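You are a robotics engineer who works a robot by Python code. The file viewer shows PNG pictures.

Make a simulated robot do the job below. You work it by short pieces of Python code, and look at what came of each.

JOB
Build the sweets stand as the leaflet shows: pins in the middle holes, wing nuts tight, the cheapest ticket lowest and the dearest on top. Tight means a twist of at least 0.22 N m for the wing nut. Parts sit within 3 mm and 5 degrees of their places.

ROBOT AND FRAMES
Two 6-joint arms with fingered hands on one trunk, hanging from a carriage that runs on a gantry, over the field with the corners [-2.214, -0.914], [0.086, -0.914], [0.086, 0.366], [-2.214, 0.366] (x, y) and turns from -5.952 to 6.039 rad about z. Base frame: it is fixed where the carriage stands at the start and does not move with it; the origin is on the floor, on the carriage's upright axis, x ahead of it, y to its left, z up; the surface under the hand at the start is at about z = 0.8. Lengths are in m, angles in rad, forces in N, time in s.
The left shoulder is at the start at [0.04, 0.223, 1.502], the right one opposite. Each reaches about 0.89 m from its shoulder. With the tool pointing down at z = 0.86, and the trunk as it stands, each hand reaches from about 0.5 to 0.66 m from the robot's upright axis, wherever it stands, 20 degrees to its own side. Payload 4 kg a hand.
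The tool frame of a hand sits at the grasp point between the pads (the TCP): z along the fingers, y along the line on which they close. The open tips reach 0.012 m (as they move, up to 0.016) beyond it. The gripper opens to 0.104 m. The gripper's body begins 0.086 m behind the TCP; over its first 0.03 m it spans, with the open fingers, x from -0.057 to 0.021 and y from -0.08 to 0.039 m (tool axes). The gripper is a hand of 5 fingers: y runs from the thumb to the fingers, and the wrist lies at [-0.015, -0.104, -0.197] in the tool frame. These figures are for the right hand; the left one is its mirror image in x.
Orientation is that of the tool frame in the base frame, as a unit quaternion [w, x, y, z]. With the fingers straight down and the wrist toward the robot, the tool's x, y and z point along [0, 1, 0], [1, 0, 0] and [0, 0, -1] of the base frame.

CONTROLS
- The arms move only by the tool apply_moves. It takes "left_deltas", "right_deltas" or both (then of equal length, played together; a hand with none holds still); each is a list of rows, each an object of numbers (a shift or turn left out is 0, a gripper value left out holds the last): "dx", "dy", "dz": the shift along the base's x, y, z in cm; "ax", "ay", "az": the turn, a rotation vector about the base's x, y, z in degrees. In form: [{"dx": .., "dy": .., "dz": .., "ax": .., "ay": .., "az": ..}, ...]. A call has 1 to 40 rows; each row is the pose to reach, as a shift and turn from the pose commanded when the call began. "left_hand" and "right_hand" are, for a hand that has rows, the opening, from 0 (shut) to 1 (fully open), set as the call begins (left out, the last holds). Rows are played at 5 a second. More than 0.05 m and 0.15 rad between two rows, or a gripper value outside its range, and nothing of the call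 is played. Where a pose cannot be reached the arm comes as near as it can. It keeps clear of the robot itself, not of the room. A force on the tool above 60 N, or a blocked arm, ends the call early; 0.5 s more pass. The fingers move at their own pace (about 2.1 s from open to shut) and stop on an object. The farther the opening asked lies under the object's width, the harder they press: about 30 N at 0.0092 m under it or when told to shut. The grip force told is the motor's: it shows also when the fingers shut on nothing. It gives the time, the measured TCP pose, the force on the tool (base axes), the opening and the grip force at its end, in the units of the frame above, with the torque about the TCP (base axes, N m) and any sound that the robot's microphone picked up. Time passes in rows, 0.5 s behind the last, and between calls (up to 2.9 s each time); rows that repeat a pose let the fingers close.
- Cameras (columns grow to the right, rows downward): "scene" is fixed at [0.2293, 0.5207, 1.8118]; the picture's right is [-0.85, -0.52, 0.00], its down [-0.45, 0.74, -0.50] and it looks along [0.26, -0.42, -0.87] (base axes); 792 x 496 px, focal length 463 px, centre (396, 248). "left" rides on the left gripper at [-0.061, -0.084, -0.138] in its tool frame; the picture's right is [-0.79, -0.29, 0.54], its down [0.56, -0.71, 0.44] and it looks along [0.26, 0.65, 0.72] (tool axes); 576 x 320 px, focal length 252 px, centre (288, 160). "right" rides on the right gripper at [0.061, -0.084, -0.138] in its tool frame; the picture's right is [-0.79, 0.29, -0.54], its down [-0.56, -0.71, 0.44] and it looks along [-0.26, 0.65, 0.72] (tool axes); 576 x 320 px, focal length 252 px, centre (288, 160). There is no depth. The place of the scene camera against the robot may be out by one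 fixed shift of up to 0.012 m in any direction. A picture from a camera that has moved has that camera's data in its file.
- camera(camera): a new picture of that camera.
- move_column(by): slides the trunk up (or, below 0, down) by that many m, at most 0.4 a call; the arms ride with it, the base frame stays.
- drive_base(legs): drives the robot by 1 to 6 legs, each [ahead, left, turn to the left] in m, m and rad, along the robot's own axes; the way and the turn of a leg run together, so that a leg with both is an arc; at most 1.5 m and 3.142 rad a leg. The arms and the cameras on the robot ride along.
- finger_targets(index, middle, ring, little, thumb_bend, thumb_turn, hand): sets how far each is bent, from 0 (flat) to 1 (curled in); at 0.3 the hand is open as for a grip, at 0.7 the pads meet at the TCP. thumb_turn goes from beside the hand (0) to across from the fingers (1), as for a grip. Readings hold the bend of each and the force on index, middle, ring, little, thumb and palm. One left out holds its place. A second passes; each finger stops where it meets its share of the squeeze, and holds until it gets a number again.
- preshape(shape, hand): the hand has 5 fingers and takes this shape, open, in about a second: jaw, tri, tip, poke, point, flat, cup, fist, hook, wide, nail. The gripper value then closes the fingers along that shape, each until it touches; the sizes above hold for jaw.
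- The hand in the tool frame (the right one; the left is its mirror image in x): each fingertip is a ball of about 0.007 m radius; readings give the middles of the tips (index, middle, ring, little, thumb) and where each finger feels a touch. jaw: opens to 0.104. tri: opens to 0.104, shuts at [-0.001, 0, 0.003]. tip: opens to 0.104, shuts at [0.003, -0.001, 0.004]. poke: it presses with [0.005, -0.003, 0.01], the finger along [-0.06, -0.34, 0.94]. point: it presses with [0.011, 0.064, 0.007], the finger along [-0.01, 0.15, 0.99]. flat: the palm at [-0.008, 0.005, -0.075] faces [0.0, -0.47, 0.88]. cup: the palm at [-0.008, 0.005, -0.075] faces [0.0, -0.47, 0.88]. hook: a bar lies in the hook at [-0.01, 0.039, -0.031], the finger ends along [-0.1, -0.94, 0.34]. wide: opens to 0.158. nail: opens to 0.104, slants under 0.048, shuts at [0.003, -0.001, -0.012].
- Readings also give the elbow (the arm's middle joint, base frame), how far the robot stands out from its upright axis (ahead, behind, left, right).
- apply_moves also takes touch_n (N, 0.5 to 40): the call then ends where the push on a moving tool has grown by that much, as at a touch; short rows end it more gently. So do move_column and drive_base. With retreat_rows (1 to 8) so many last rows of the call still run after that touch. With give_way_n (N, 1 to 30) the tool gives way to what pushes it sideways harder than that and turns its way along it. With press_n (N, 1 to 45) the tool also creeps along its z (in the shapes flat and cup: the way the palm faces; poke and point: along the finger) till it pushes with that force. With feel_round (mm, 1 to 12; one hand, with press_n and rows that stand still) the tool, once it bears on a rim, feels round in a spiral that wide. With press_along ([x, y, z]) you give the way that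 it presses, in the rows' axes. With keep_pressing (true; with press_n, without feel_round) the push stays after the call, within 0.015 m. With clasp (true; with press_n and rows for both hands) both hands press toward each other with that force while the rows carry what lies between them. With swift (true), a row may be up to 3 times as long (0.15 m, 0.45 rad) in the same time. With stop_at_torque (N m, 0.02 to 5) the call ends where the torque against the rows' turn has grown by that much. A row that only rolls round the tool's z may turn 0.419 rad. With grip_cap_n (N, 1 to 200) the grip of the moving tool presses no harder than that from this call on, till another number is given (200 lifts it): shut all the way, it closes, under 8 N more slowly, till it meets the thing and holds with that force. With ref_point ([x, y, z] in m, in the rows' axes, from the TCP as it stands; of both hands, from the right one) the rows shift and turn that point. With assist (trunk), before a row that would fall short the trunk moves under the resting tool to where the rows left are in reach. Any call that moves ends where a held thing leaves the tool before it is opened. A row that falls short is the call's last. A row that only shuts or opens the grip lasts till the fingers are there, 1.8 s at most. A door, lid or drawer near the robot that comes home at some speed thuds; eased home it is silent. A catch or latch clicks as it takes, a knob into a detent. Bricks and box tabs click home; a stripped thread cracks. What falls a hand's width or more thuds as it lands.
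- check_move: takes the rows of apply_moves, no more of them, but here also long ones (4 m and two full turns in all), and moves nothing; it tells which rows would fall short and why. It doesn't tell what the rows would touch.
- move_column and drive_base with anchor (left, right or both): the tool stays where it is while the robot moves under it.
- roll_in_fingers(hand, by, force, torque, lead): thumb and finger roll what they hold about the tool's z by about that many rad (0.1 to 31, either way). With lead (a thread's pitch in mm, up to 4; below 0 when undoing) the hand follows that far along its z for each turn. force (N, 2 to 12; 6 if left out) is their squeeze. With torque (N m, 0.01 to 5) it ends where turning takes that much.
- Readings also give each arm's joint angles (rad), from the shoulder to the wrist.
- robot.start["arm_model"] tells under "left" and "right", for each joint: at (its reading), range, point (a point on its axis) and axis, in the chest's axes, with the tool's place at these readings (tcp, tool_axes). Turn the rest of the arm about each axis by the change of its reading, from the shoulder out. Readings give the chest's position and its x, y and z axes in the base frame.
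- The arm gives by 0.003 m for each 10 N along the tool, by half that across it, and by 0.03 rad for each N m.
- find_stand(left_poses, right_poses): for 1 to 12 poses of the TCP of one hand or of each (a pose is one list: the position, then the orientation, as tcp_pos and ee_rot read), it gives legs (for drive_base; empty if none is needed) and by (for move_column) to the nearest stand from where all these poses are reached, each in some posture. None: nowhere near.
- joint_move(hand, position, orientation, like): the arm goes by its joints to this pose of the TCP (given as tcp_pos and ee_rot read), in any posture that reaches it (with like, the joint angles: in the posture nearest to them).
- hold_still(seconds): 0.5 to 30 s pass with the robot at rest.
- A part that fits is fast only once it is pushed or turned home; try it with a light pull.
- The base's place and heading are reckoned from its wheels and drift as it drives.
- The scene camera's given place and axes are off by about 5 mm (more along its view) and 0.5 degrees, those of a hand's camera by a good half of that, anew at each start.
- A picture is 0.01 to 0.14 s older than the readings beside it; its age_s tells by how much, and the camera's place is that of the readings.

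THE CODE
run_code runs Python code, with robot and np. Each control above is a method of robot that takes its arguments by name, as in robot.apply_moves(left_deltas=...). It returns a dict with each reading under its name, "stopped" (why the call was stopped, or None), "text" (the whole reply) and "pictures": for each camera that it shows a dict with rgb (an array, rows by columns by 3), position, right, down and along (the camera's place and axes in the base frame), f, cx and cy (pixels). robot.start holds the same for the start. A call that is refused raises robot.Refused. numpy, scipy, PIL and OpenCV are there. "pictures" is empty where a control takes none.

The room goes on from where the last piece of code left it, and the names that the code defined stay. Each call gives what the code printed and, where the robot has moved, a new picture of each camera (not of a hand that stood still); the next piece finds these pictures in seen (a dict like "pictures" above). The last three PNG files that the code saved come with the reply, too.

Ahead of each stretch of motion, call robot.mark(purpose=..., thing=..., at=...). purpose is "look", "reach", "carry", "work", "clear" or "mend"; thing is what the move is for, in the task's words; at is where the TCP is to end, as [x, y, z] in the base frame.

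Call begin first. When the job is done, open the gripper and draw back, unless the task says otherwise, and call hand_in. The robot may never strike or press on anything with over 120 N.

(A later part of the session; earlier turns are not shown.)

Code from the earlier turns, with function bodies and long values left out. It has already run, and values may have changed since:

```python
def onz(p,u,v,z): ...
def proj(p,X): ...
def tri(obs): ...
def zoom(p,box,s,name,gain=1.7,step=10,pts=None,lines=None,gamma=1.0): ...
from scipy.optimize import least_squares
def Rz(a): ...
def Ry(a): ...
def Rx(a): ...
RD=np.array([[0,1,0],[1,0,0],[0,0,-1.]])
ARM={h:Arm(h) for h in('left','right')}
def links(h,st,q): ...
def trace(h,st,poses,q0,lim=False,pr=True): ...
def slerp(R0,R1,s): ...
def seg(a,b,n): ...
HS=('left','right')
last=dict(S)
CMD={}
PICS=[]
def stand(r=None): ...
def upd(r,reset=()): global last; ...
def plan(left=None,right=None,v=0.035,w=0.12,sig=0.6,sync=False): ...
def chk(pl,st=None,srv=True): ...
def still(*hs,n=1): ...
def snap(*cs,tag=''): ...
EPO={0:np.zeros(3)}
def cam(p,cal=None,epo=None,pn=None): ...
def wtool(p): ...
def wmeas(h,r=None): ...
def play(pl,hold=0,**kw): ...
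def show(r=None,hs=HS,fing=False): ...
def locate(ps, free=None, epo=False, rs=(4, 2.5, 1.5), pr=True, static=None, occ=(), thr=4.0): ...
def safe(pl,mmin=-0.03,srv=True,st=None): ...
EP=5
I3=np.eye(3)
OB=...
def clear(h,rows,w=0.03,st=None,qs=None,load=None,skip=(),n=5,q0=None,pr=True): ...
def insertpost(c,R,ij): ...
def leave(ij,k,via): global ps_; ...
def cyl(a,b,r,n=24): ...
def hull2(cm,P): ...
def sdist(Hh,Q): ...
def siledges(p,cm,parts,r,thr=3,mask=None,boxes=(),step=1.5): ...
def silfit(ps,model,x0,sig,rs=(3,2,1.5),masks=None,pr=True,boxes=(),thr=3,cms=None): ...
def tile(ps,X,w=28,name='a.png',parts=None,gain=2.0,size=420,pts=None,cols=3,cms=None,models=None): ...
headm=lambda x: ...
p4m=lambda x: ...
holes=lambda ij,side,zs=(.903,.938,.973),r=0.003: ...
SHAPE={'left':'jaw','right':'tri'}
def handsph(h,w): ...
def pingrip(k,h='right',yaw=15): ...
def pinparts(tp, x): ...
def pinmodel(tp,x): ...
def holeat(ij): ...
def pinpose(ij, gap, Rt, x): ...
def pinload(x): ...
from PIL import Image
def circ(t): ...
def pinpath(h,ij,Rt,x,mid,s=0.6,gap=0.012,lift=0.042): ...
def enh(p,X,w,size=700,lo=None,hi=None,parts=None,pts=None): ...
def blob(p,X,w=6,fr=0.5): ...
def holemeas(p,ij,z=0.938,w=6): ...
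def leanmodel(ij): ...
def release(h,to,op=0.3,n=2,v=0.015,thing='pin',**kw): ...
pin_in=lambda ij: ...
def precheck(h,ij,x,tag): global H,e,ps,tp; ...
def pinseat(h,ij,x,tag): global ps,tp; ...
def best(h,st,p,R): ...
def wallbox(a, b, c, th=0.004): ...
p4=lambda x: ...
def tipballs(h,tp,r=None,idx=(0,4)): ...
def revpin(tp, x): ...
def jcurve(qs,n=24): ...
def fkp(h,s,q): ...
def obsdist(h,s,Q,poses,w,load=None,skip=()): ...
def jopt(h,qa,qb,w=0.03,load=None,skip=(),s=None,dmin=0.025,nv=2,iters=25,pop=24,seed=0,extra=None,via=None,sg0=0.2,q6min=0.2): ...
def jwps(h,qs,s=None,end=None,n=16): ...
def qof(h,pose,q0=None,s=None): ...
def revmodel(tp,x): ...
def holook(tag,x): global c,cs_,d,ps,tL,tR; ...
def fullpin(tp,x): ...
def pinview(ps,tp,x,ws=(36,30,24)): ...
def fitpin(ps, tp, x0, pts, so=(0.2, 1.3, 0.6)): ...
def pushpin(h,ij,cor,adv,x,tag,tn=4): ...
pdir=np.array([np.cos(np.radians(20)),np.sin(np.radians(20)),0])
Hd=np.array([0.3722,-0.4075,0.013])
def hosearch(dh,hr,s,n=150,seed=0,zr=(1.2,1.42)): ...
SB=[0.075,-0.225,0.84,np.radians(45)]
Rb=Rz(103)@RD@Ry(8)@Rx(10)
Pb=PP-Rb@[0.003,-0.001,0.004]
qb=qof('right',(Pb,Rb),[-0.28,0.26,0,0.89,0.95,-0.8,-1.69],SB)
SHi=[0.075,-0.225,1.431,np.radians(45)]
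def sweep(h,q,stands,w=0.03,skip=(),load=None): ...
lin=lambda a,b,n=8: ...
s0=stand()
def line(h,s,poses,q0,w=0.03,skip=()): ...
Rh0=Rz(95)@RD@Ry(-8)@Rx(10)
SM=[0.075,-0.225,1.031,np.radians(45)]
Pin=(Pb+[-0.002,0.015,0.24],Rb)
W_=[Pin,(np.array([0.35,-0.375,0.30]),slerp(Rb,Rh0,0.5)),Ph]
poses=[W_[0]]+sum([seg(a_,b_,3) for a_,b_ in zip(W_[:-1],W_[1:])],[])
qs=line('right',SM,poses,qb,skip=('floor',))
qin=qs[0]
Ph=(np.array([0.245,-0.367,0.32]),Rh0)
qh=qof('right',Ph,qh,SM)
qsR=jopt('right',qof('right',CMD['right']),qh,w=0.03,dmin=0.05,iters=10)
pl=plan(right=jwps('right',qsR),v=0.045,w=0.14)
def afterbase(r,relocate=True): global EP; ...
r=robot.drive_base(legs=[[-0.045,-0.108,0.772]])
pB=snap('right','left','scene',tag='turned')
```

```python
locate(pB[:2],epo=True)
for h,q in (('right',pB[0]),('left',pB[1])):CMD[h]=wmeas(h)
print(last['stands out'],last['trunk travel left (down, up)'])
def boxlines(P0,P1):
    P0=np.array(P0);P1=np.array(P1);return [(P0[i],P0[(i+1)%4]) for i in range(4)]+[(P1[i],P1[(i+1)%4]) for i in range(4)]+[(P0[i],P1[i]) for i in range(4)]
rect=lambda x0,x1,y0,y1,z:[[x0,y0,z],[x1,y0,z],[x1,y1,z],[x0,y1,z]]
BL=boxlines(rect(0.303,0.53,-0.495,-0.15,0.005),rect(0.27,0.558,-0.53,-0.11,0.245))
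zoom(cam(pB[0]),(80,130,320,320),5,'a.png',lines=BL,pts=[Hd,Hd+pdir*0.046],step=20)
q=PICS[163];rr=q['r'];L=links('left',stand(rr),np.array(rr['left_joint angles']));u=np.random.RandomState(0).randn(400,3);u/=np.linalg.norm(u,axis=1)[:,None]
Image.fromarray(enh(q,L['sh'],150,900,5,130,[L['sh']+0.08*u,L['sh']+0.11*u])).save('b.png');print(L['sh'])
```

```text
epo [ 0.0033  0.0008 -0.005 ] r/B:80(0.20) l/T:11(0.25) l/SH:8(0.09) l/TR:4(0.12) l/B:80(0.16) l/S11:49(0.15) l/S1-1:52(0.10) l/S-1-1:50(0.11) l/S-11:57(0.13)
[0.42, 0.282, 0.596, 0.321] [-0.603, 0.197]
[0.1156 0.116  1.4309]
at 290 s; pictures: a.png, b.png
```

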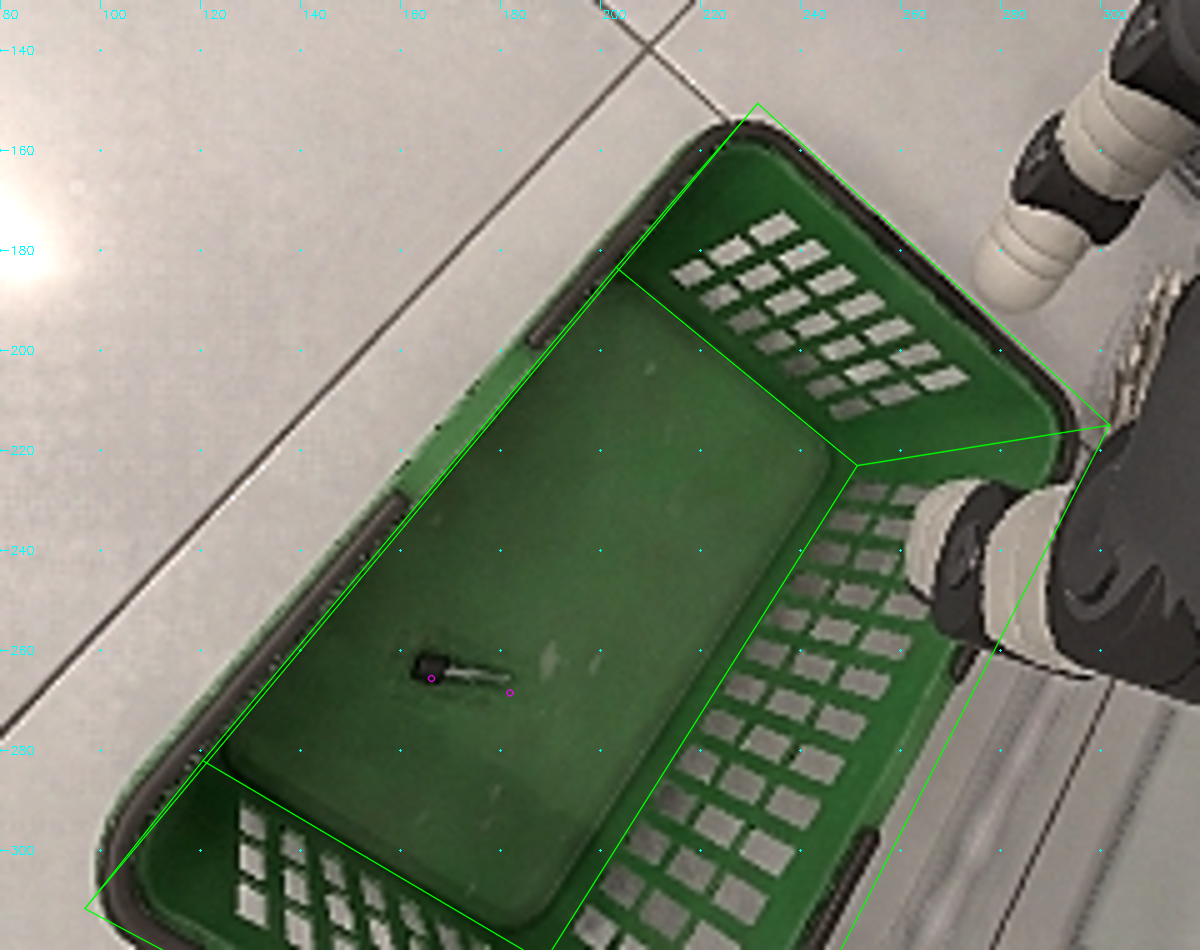

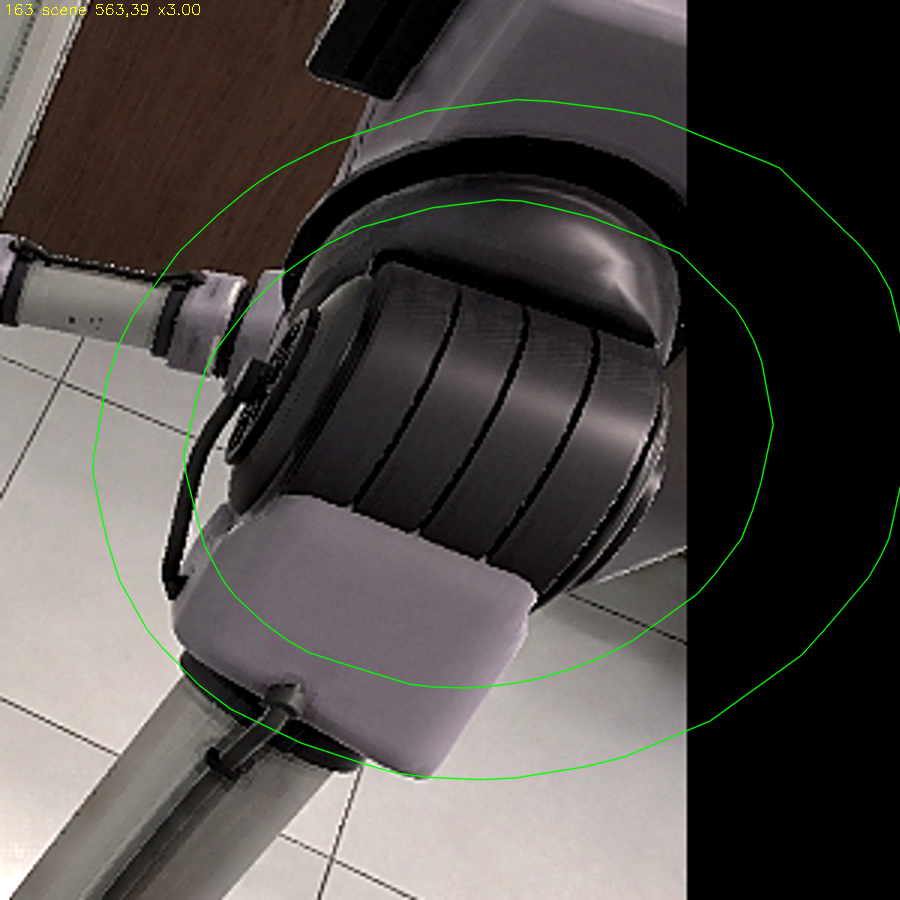

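```python
Xh,res=tri([(cam(pB[0]),166.1,263.8),(cam(pB[2]),484.7,278.3)]);print(Xh,res)
Xt,res=tri([(cam(pB[0]),181.5,265.7),(cam(pB[2]),474.2,276.4)]);print(Xt,res)
def column(by,**kw):
    before={h:wmeas(h) for h in HS};z0=stand()[2];r=upd(robot.move_column(by=by,**kw));dz=stand()[2]-z0
    for h in HS:CMD[h]=(CMD[h][0]+[0,0,by if abs(dz-by)<0.004 else dz],CMD[h][1])
    show();return r
r=column(-0.4)
pC=snap('right','left','scene',tag='down1')
```

```text
[ 0.3692 -0.4044  0.0167] [array([0.38, 0.47]), array([0.29, 0.3 ])]
[ 0.4102 -0.3875  0.0194] [array([0.63, 0.83]), array([0.48, 0.55])]
t 295.8 stopped: None | stand [ 0.08  -0.22   1.033  0.804]
  left [0.0885 0.2807 0.5412] [-86.4  15.   45.8] err [ 0.1 -0.9  1.2] [0. 0. 0.] F [-0.5, -0.4, 1.0] T [0.0, -0.02, 0.0] w 0.0332 g 0.0 q [-0.14  0.72  0.    1.17  2.32 -1.18 -0.22]
  right [ 0.2537 -0.362   0.3197] [-7.6 10.  94.7] err [ 0.3 -1.3 -0.1] [0. 0. 0.] F [0.0, -1.2, 0.2] T [0.0, 0.0, 0.02] w 0.025 g 0.0 q [-0.9  -0.02  0.    1.7   0.62 -0.48 -1.44]
   stops so far: 1, the hardest at 65 N
at 296 s; pictures: scene, right, left
```

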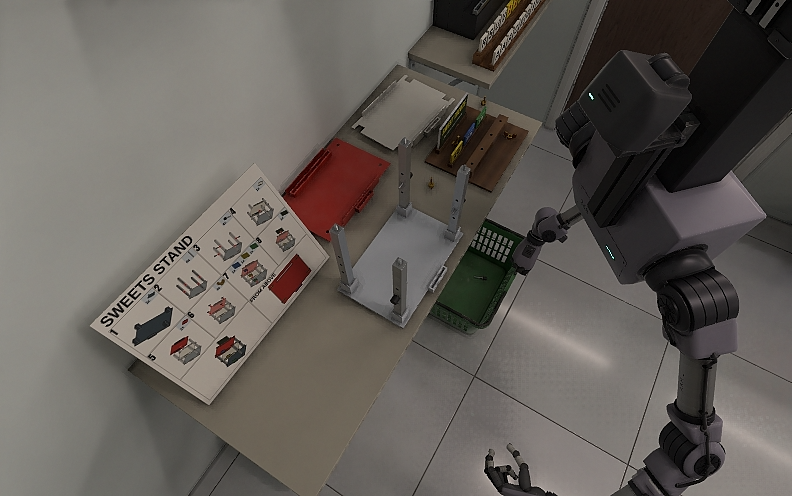

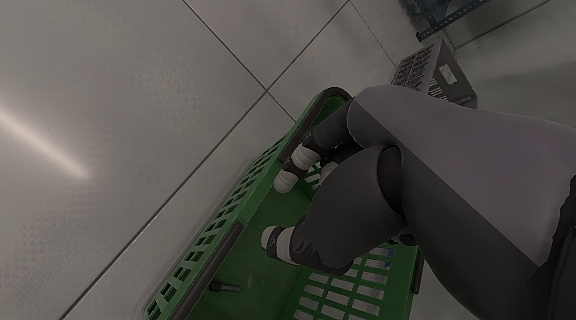

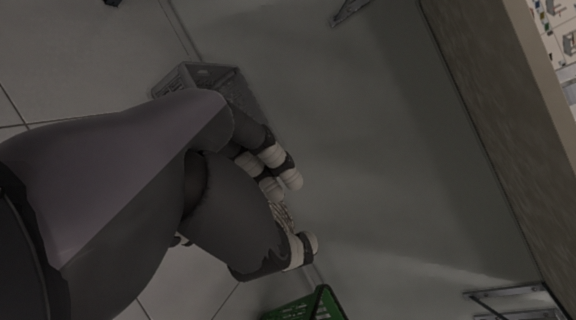

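```python
TL=boxlines(rect(0.389,0.889,-0.55,0.6,0.77),rect(0.389,0.889,-0.55,0.6,0.80))
zoom(cam(pC[0]),(100,60,460,320),3.5,'a.png',lines=BL,pts=[Xh,Xt],step=20,gain=2.2)
zoom(cam(pC[1]),(240,200,576,320),4,'b.png',lines=BL+TL,step=20,gain=2.2)
zoom(cam(pB[1]),(150,200,420,320),4,'c.png',lines=BL+TL,step=20,gain=2.2)
```

```text
at 296 s; pictures: a.png, b.png, c.png
```

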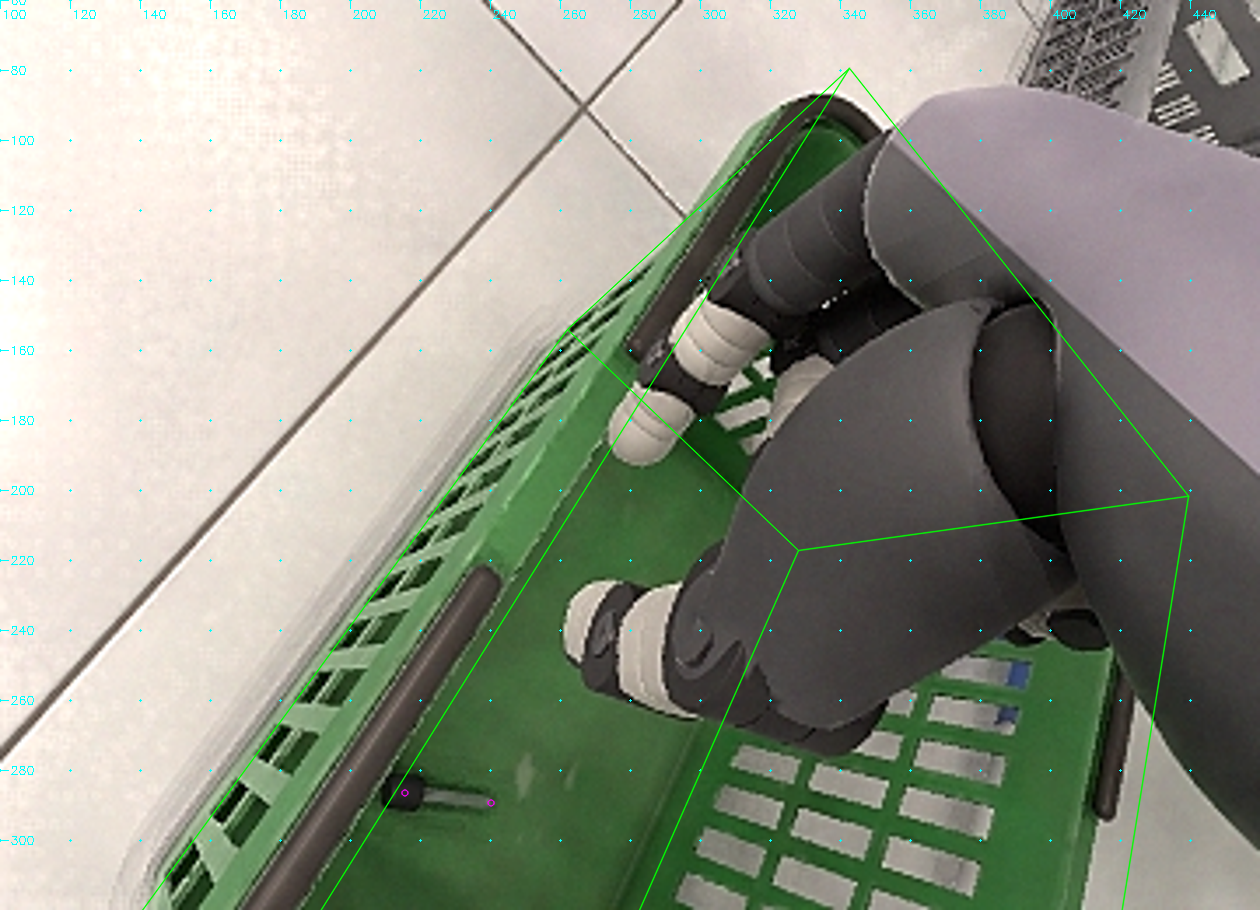

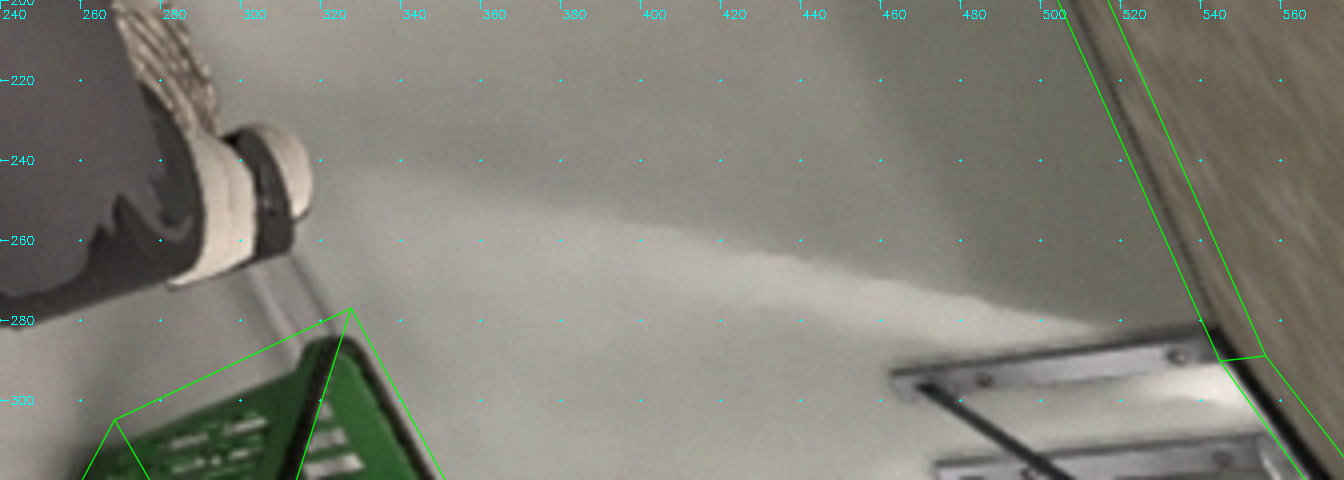

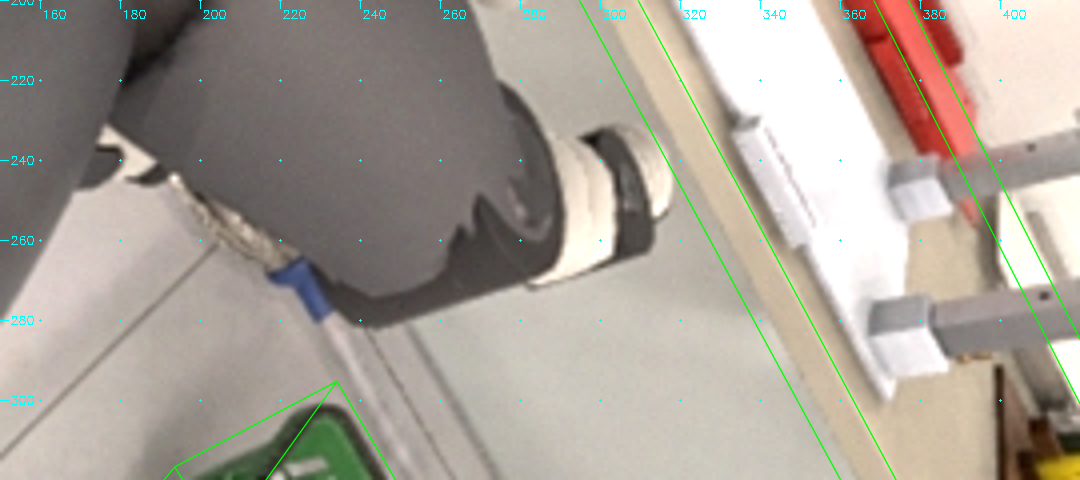

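```python
c1,c2,c3=cam(pB[0]),cam(pC[0]),cam(pB[2])
for nm,ob in dict(nearL=[(c1,187,198),(c2,281.5,161),(c3,506.3,291.8)],nearR=[(c1,160,229),(c2,238.5,224),(c3,515,275)],farL=[(c1,271.8,265.5),(c2,416,292)],head=[(c1,166.1,263.8),(c2,214.5,286.2),(c3,484.7,278.3)],tip=[(c1,181.5,265.7),(c2,240,289),(c3,474.2,276.4)]).items():print(nm,*tri(ob))
for z in (0.215,0.225):print(z,[np.round(onz(c3,*uv,z),3) for uv in [(490,223.5),(515,235),(490,221),(515,232),(527,246)]])
print([np.round(onz(c1,*uv,0.225),3) for uv in [(112,311),(120,318),(109,299),(103,296)]])
OB['table']=([0.639,0.025,0.788],[0.25,0.575,0.0125],I3);OB['bracket']=([0.7,-0.515,0.66],[0.19,0.03,0.12],I3)
```

```text
nearL [ 0.2623 -0.2801  0.2394] [array([-0.67,  1.09]), array([ 1.13, -1.56]), array([-0.08,  0.28])]
nearR [ 0.2624 -0.3632  0.235 ] [array([0.14, 0.6 ]), array([ 0.24, -0.61]), array([0.18, 0.18])]
farL [ 0.5519 -0.2794  0.2355] [array([-0.01,  0.07]), array([-0.  , -0.14])]
head [ 0.369  -0.4048  0.0148] [array([0.08, 0.49]), array([0.54, 0.34]), array([0.31, 0.44])]
tip [ 0.4101 -0.3874  0.0189] [array([0.56, 0.77]), array([0.15, 0.29]), array([0.49, 0.62])]
0.215 [array([ 0.446, -0.537,  0.215]), array([ 0.336, -0.539,  0.215]), array([ 0.451, -0.548,  0.215]), array([ 0.342, -0.552,  0.215]), array([ 0.275, -0.516,  0.215])]
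0.225 [array([ 0.444, -0.53 ,  0.225]), array([ 0.336, -0.532,  0.225]), array([ 0.45 , -0.541,  0.225]), array([ 0.342, -0.545,  0.225]), array([ 0.275, -0.51 ,  0.225])]
[array([ 0.294, -0.522,  0.225]), array([ 0.314, -0.526,  0.225]), array([ 0.275, -0.509,  0.225]), array([ 0.263, -0.509,  0.225])]
at 296 s; pictures: none, as the robot has not moved
```

```python
OB['bk_near']=wallbox([0.301,-0.497,0],[0.301,-0.145,0],[0.268,-0.497,0.243],0.002)
OB['bk_far']=wallbox([0.515,-0.497,0],[0.515,-0.145,0],[0.546,-0.497,0.243],0.002)
OB['bk_right']=wallbox([0.301,-0.497,0],[0.52,-0.497,0],[0.301,-0.53,0.243],0.002)
OB['bk_left']=wallbox([0.301,-0.145,0],[0.52,-0.145,0],[0.301,-0.112,0.243],0.002)
Hd=np.array([0.369,-0.4048,0.013]);pdir=np.array([np.cos(np.radians(22.5)),np.sin(np.radians(22.5)),0]);PP=Hd+pdir*0.023;PP[2]=0.011
SB=stand();SB[2]=0.843
r=upd(robot.preshape(shape='nail',hand='right'));SHAPE['right']='nail';show(hs=['right'],fing=True)
Rb=Rz(103)@RD@Ry(6)@Rx(7);Pb=PP-Rb@[0.003,-0.001,-0.008]
Pin=(Pb+[-0.002,0.012,0.24],Rb)
pl=plan(right=[(np.array([0.35,-0.37,0.30]),slerp(Rb,CMD['right'][1],0.5)),Pin],v=0.025,w=0.08);safe(pl);clear('right',pl['right'][:3],0.1);clear('right',pl['right'],0.04)
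r=play(pl,right_hand=0.16,hold=1);show(hs=['right'],fing=True)
pD=snap('right','scene',tag='overbasket')
sweep('right',np.array(last['right_joint angles']),lin(stand(),SB,12),0.03,skip=('floor',))
zoom(cam(pD[0]),(150,140,350,320),5,'a.png',pts=[Hd,Hd+pdir*0.046],step=20,gain=2.5)
```

```text
t 296.7 stopped: None | stand [ 0.08  -0.22   1.033  0.804]
  right [ 0.2538 -0.362   0.3195] [-7.6 10.  94.8] err [ 0.4 -1.3 -0.3] [-0.   0.   0.1] F [0.1, 0.5, 0.1] T [0.05, 0.01, -0.01] w 0.0971 g 0.1 q [-0.9  -0.02  0.    1.7   0.62 -0.48 -1.44]
    ff [0.0, 0.0, 0.0, 0.0, 0.0, 0.0] tips [[0.0109, 0.0554, 0.0043], [-0.0101, -0.0033, -0.046], [-0.0261, -0.0065, -0.0553], [-0.0424, -0.0098, -0.0626], [0.0003, -0.0595, 0.002]]
   stops so far: 1, the hardest at 65 N
  right 10 rows m 0.18 |q6| 0.48 dq 0.16 end [-0.4   0.33  0.    1.13  1.21 -0.8  -1.73]
  clear right bk_near-hand0 48mm@2; bk_right-hand24 124mm@2; table-arm17 164mm@2; bracket-hand39 177mm@2; tray-arm17 178mm@2
  clear right bk_near-hand0 53mm@2; table-arm15 57mm@9; bracket-hand39 71mm@7; bracket-arm21 78mm@9; tray-arm15 78mm@9
t 299.7 stopped: None | stand [ 0.08  -0.22   1.033  0.804]
  right [ 0.3892 -0.3827  0.2419] [  6.1   7.  103.7] err [-1.1  0.8 -0.8] [-0.   0.  -0.1] F [-0.7, -0.1, 0.0] T [0.03, 0.02, 0.0] w 0.0167 g 0.0 q [-0.4   0.32  0.    1.12  1.22 -0.8  -1.74]
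    ff [0.0, 0.1, 0.0, 0.0, 0.1, 0.0] tips [[0.0066, 0.015, -0.0123], [-0.0101, -0.0033, -0.046], [-0.0254, -0.007, -0.0547], [-0.0427, -0.0092, -0.0619], [0.0011, -0.0165, -0.0131]]
   stops so far: 1, the hardest at 65 N
  sweep right [0.058 0.06  0.059 0.06  0.061 0.061 0.061 0.054 0.046 0.042 0.034 0.029]
at 300 s; pictures: scene, right, a.png
```

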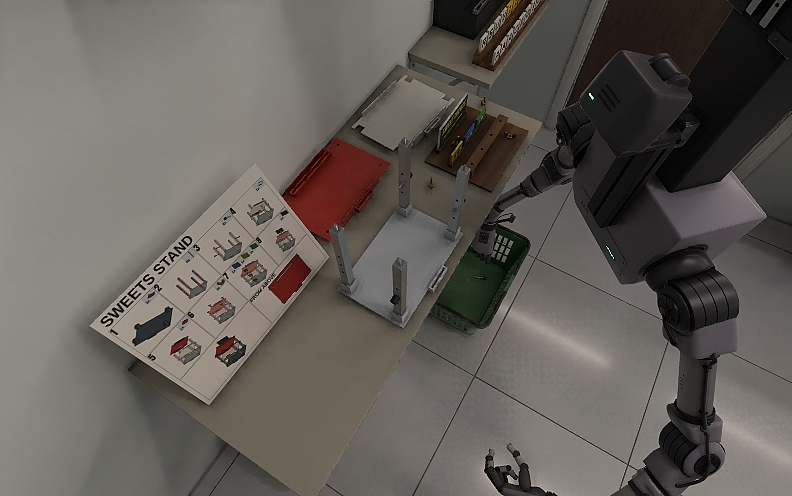

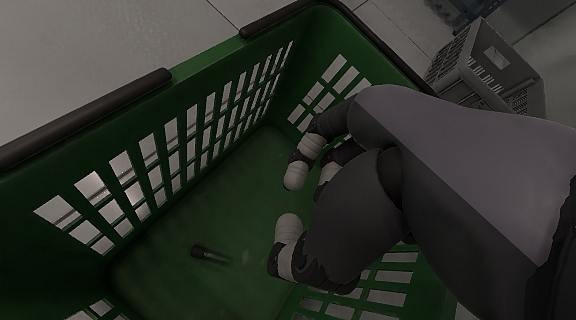

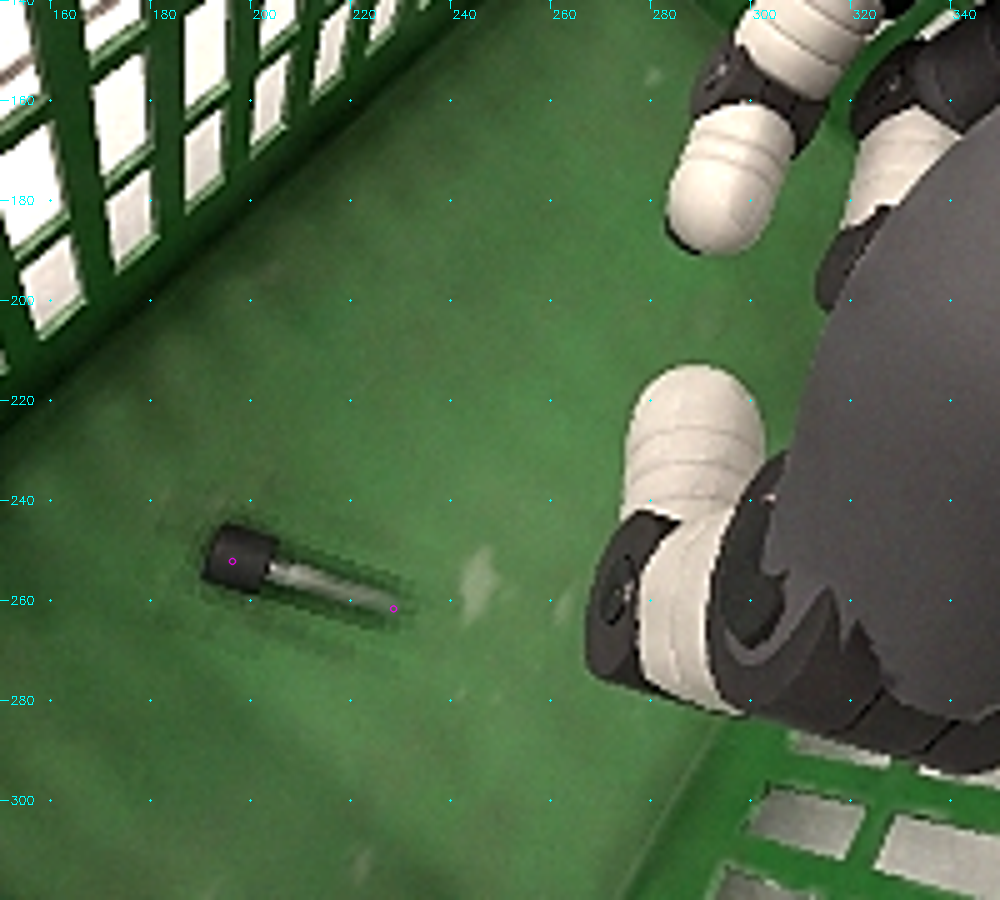

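```python
r=column(-0.195);print(last['trunk travel left (down, up)'])
pE=snap('right','scene',tag='inbasket')
zoom(cam(pE[0]),(190,160,340,290),7,'a.png',pts=[Hd,Hd+pdir*0.046],step=10,gain=2.8)
L=links('right',stand(),np.array(last['right_joint angles']))
zoom(cam(pE[1]),(450,200,550,300),9,'b.png',lines=BL,pts=[L['w1'],L['w2'],L['tcp'],Hd],step=10,gain=2.5)
```

```text
t 302.6 stopped: None | stand [ 0.082 -0.221  0.836  0.804]
  left [0.0891 0.2815 0.346 ] [-86.4  15.   45.8] err [ 0.7 -0.1  1. ] [0. 0. 0.] F [0.2, 1.2, -0.3] T [0.01, -0.02, -0.03] w 0.0332 g 0.0 q [-0.15  0.72  0.    1.18  2.32 -1.18 -0.21]
  right [ 0.3889 -0.3842  0.0464] [  6.1   7.1 103.7] err [-1.4 -0.7 -1.3] [-0.2 -0.  -0.1] F [-0.5, 0.6, -0.4] T [-0.02, 0.03, -0.01] w 0.0175 g 0.1 q [-0.41  0.33  0.    1.13  1.21 -0.8  -1.73]
   stops so far: 1, the hardest at 65 N
[-0.008, 0.792]
at 303 s; pictures: scene, right, left, a.png, b.png
```

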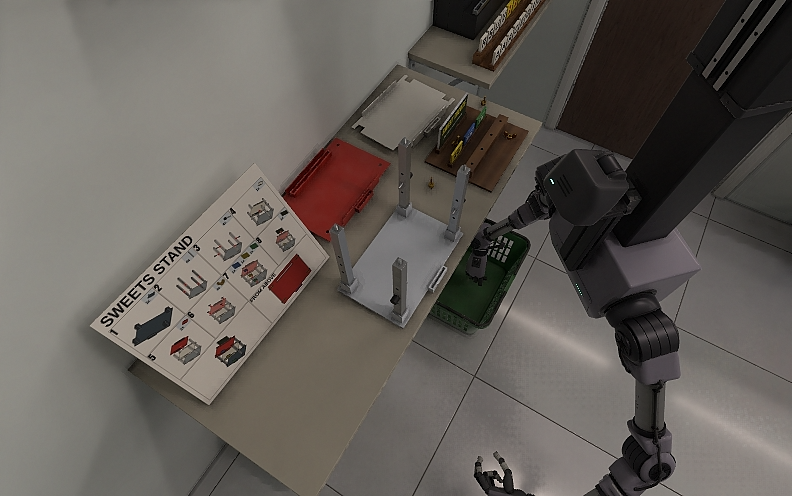

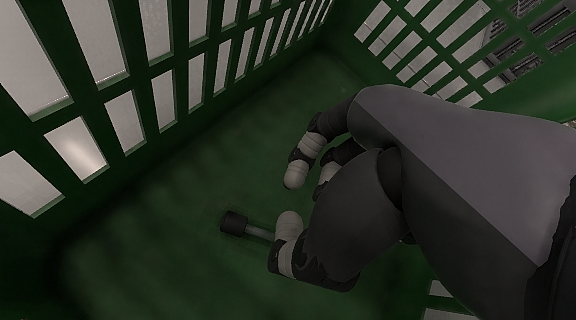

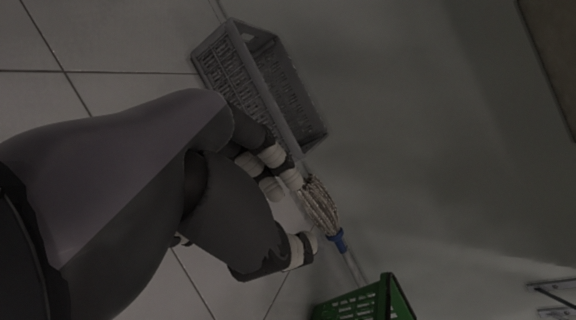

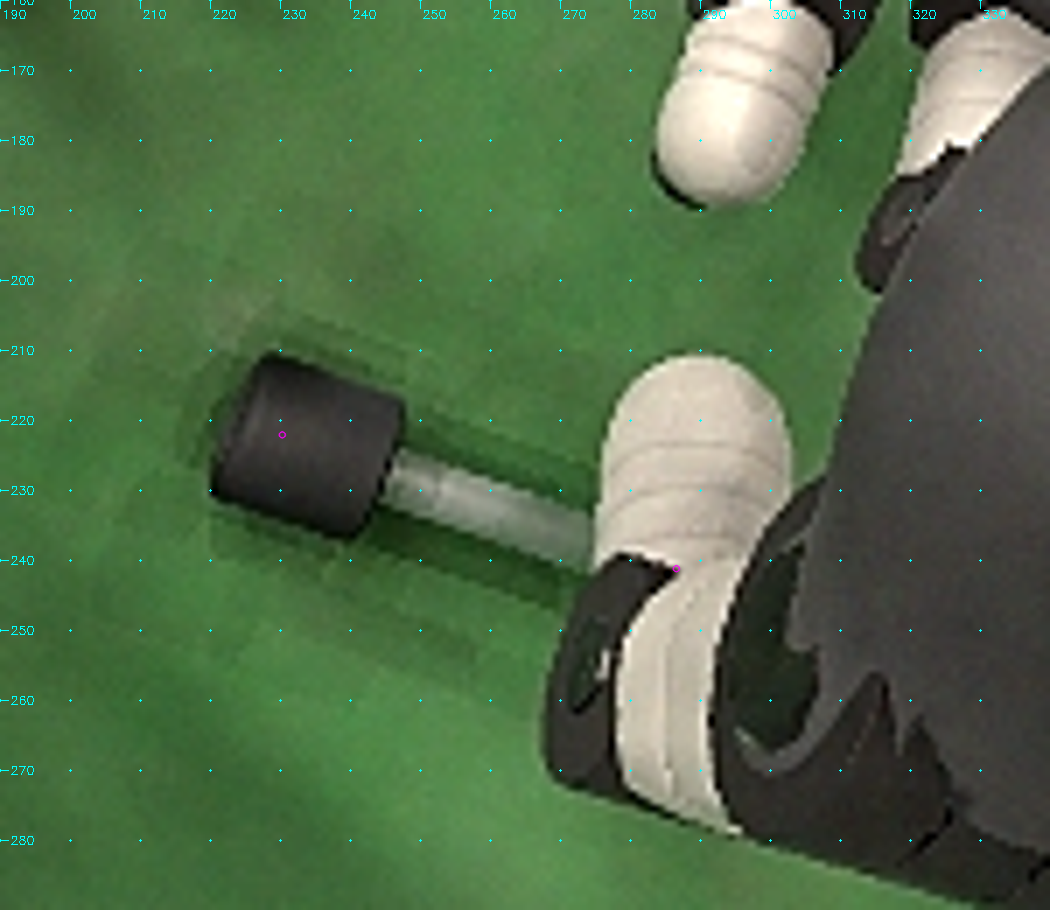

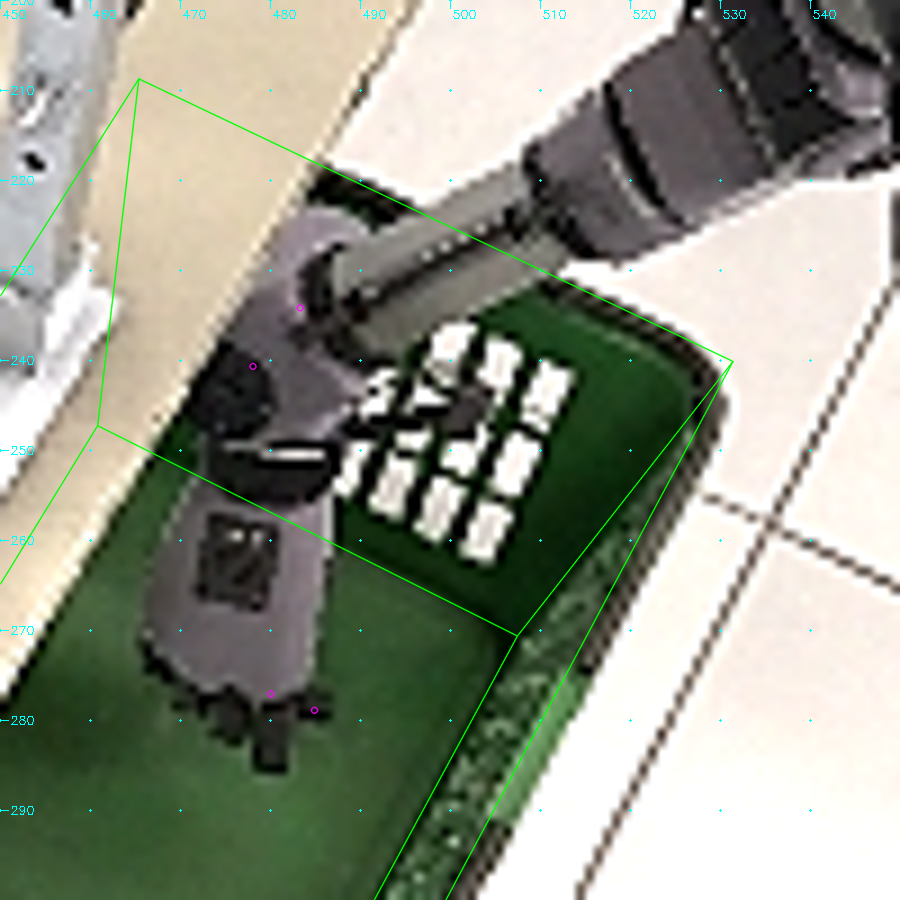

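```python
cD,cE=cam(pD[0]),cam(pE[0])
X1,res=tri([(cD,198,251.7),(cE,234,223.5),(c1,166.1,263.8),(c2,214.5,286.2)]);print(X1,res)
def lying(x):
    d=np.array([np.cos(np.radians(x[3])),np.sin(np.radians(x[3])),0])*np.cos(np.radians(x[4]))+[0,0,-np.sin(np.radians(x[4]))];c=np.array(x[:3]);return c,d
def lymodel(x):
    c,d=lying(x);return [cyl(c-d*0.0075,c+d*0.0075,0.0075),cyl(c+d*0.0075,c+d*0.045,0.0025,16)]
def fl(x):
    c,d=lying(x);o=[]
    for cm,s,u,v,e in [(cD,0,198,251.7,.6),(cD,.045,229,261,.8),(cE,0,234,223.5,.4),(cE,.0075,244.5,227.3,.6)]:o+=list((proj(cm,c+d*s)-[u,v])/e)
    a_,b_=proj(cE,c),proj(cE,c+d*0.04);n=np.array([-(b_-a_)[1],(b_-a_)[0]]);n/=np.linalg.norm(n);o.append(n@(np.array([275,238.2])-a_)/.4)
    return o+[(x[4]-7.5)/1,(x[2]-0.013)/0.003]
XL=least_squares(fl,[*Hd,22,7.5],x_scale=[.001,.001,.001,1,1]).x;print(XL,np.round(fl(XL),1))
Image.fromarray(enh(pE[0],XL[:3]+pdir*0.015,40,700,3,70,lymodel(XL))).save('a.png')
c,d=lying(XL);PP=c+d*0.023
for psi in (95,103,110):
  for beta in (0,6):
    o=[]
    for gam in (3,5,7,9):
        R=Rz(psi)@RD@Ry(beta)@Rx(gam);P=PP-R@[0.003,-0.001,-0.011];q=qof('right',(P,R));o.append((gam,round(obsdist('right',stand(),[q],[(P,R)],0.02,skip=('floor',))[0]*1000),round(ARM['right'].margin(q),2)))
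    print(psi,beta,o)
```

```text
[ 0.3703 -0.4034  0.0095] [array([-0.33,  0.63]), array([-2.19, -0.67]), array([0.42, 0.12]), array([ 0.51, -0.6 ])]
[ 0.3718 -0.4036  0.0127 23.4939  7.4831] [ 1.2  2.   0.1  1.   0.6 -0.1 -1.8 -0.9  0.3 -0.  -0.1]
95 0 [(3, -11, np.float64(0.16)), (5, -4, np.float64(0.33)), (7, 3, np.float64(0.42)), (9, 11, np.float64(0.48))]
Traceback (most recent call last):
  File "code145", line 19, in <module>
    R=Rz(psi)@RD@Ry(beta)@Rx(gam);P=PP-R@[0.003,-0.001,-0.011];q=qof('right',(P,R));o.append((gam,round(obsdist('right',stand(),[q],[(P,R)],0.02,skip=('floor',))[0]*1000),round(ARM['right'].margin(q),2)))
                                                                 ~~~^^^^^^^^^^^^^^^
  File "code118", line 43, in qof
    q,e=ikw(h,s or stand(),pose[0],pose[1],np.array(last[h+'_joint angles'] if q0 is None else q0,float));assert e<2e-3,e;return q
                                                                                                                 ^^^^^^
AssertionError: 0.007472451338269203
at 303 s; pictures: a.png
```

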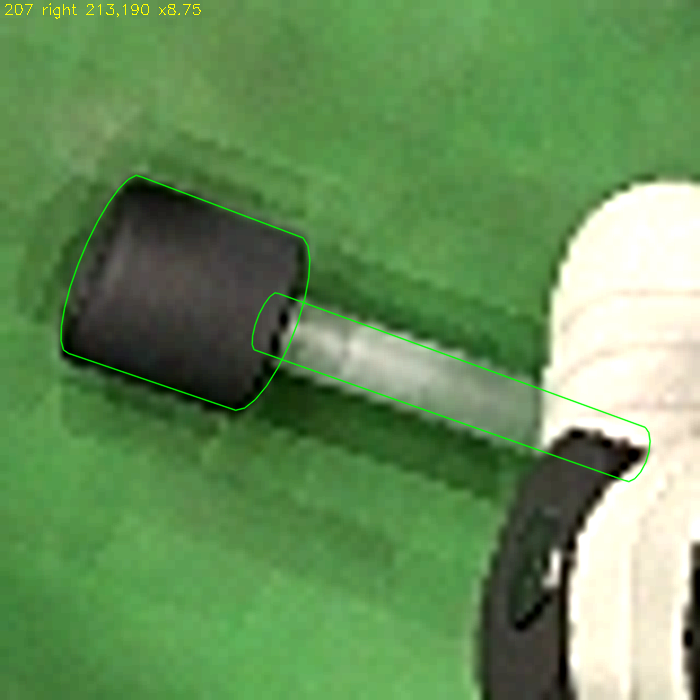

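```python
Rb=Rz(101)@RD@Ry(3)@Rx(8);mid=np.array([0.0035,-0.0007,-0.0127])
Pg=np.r_[PP[:2],0.0135]-Rb@mid
q=qof('right',(Pg,Rb));print(np.round(q,2),ARM['right'].margin(q));clear('right',[(Pg,Rb)],0.02,qs=[q],skip=('floor',))
hov=(Pg+[0,0,0.007],Rb)
pl=plan(right=[(hov[0]+[0,0.001,0.012],Rb),(hov[0],Rb,0.004)],v=0.006,w=0.05,sig=0.5);safe(pl)
r=play(pl,touch_n=3.5);show(hs=['right'],fing=True)
pF=snap('right',tag='nailhover');tp=wtool(pF);print(tp[0]-hov[0],'shaft in tool',tp[1].T@(PP-tp[0]))
Image.fromarray(enh(pF,PP,55,880,3,90,lymodel(XL)+tipballs('right',tp))).save('a.png')
```

```text
[-0.21  0.31  0.    0.7   1.42 -0.71 -2.08] 0.40420393899621837
  clear right bk_right-hand39 12mm@0; bk_far-arm21 37mm@0; bk_near-hand40 54mm@0; table-arm19 56mm@0; bk_far-hand39 56mm@0
  right 11 rows m 0.51 |q6| 0.71 dq 0.04 end [-0.26  0.31  0.    0.81  1.38 -0.71 -2.  ]
t 305.1 stopped: None | stand [ 0.082 -0.221  0.836  0.804]
  right [ 0.3935 -0.3951  0.0072] [  2.9   8.  101.7] err [-2.2 -0.2 -0.5] [ 0.  -0.1  0.3] F [0.1, 0.0, -1.1] T [-0.01, 0.02, 0.04] w 0.0175 g 0.0 q [-0.26  0.31  0.    0.79  1.38 -0.71 -2.02]
    ff [0.0, 0.0, 0.0, 0.0, 0.1, 0.0] tips [[0.007, 0.0155, -0.0114], [-0.0101, -0.0033, -0.046], [-0.0254, -0.007, -0.0547], [-0.0427, -0.0092, -0.0619], [0.0022, -0.0155, -0.0129]]
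   stops so far: 1, the hardest at 65 N
[-0.0027  0.0004 -0.0012] shaft in tool [ 0.0004 -0.0002 -0.0032]
at 305 s; pictures: scene, right, a.png
```

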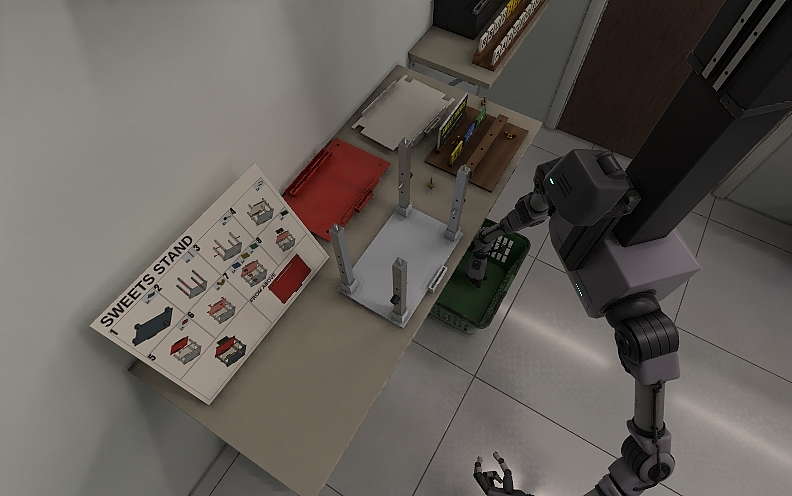

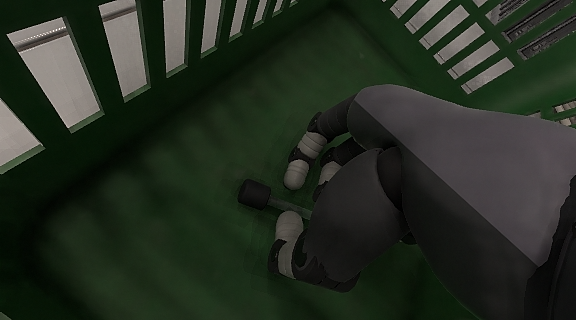

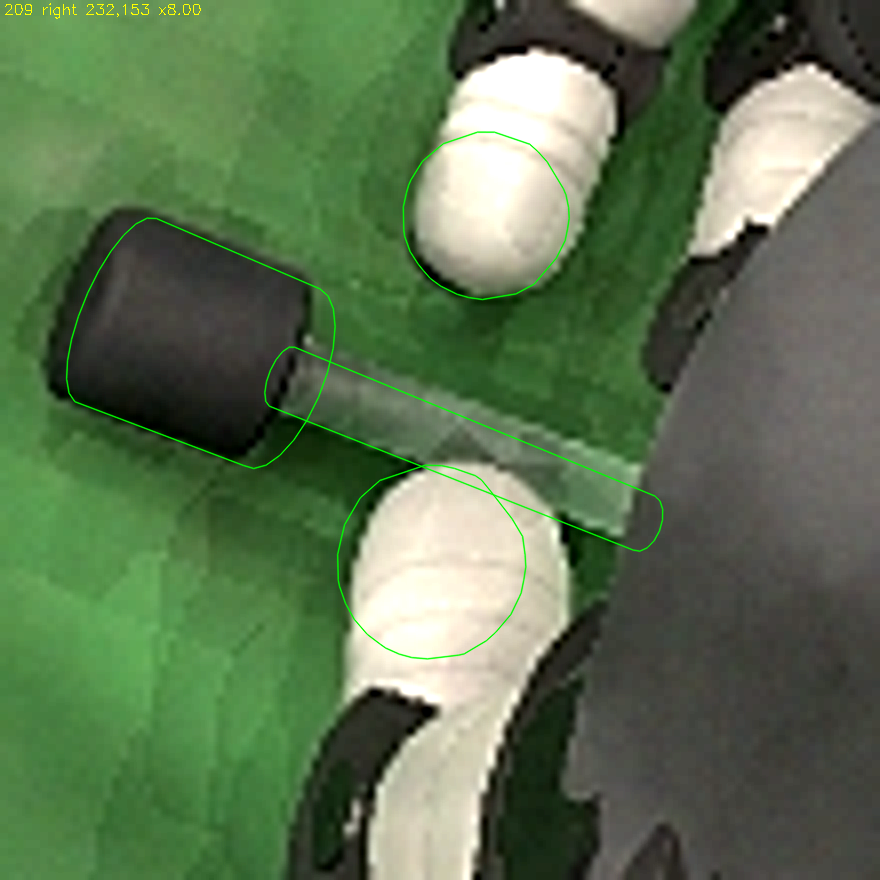

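```python
c0=CMD['right'];sh=pdir*0.0018
r=play({'right':[(c0[0]+sh*s,Rb) for s in (0.5,1,1,1,1,1)]},press_n=3,press_along=[0,0,-1]);show(hs=['right'],fing=True)
print([ (k,v) for k,v in r.items() if 'touch' in k])
if last['right_force'][2]>1.2:
    r=play(still('right',n=8),right_hand=0.0,grip_cap_n=5,press_n=3,press_along=[0,0,-1]);show(hs=['right'],fing=True)
pF=snap('right',tag='nailgrip');tp=wtool(pF)
Image.fromarray(enh(pF,tp[0]+tp[1]@mid,55,880,3,90)).save('a.png')
```

```text
t 306.8 stopped: None | stand [ 0.082 -0.221  0.836  0.804]
  right [ 0.3961 -0.3939  0.0017] [  2.9   8.  101.5] err [0. 0. 0.] [0. 0. 0.] F [0.2, 0.2, 0.1] T [0.04, -0.05, 0.03] w 0.0175 g 0.0 q [-0.22  0.3   0.    0.71  1.42 -0.71 -2.08]
    ff [0.1, 0.1, 0.1, 0.0, 0.0, 0.0] tips [[0.007, 0.0155, -0.0114], [-0.0101, -0.0033, -0.046], [-0.0254, -0.007, -0.0547], [-0.0427, -0.0092, -0.0619], [0.0022, -0.0155, -0.0129]]
   stops so far: 1, the hardest at 65 N
[]
at 307 s; pictures: scene, right, a.png
```

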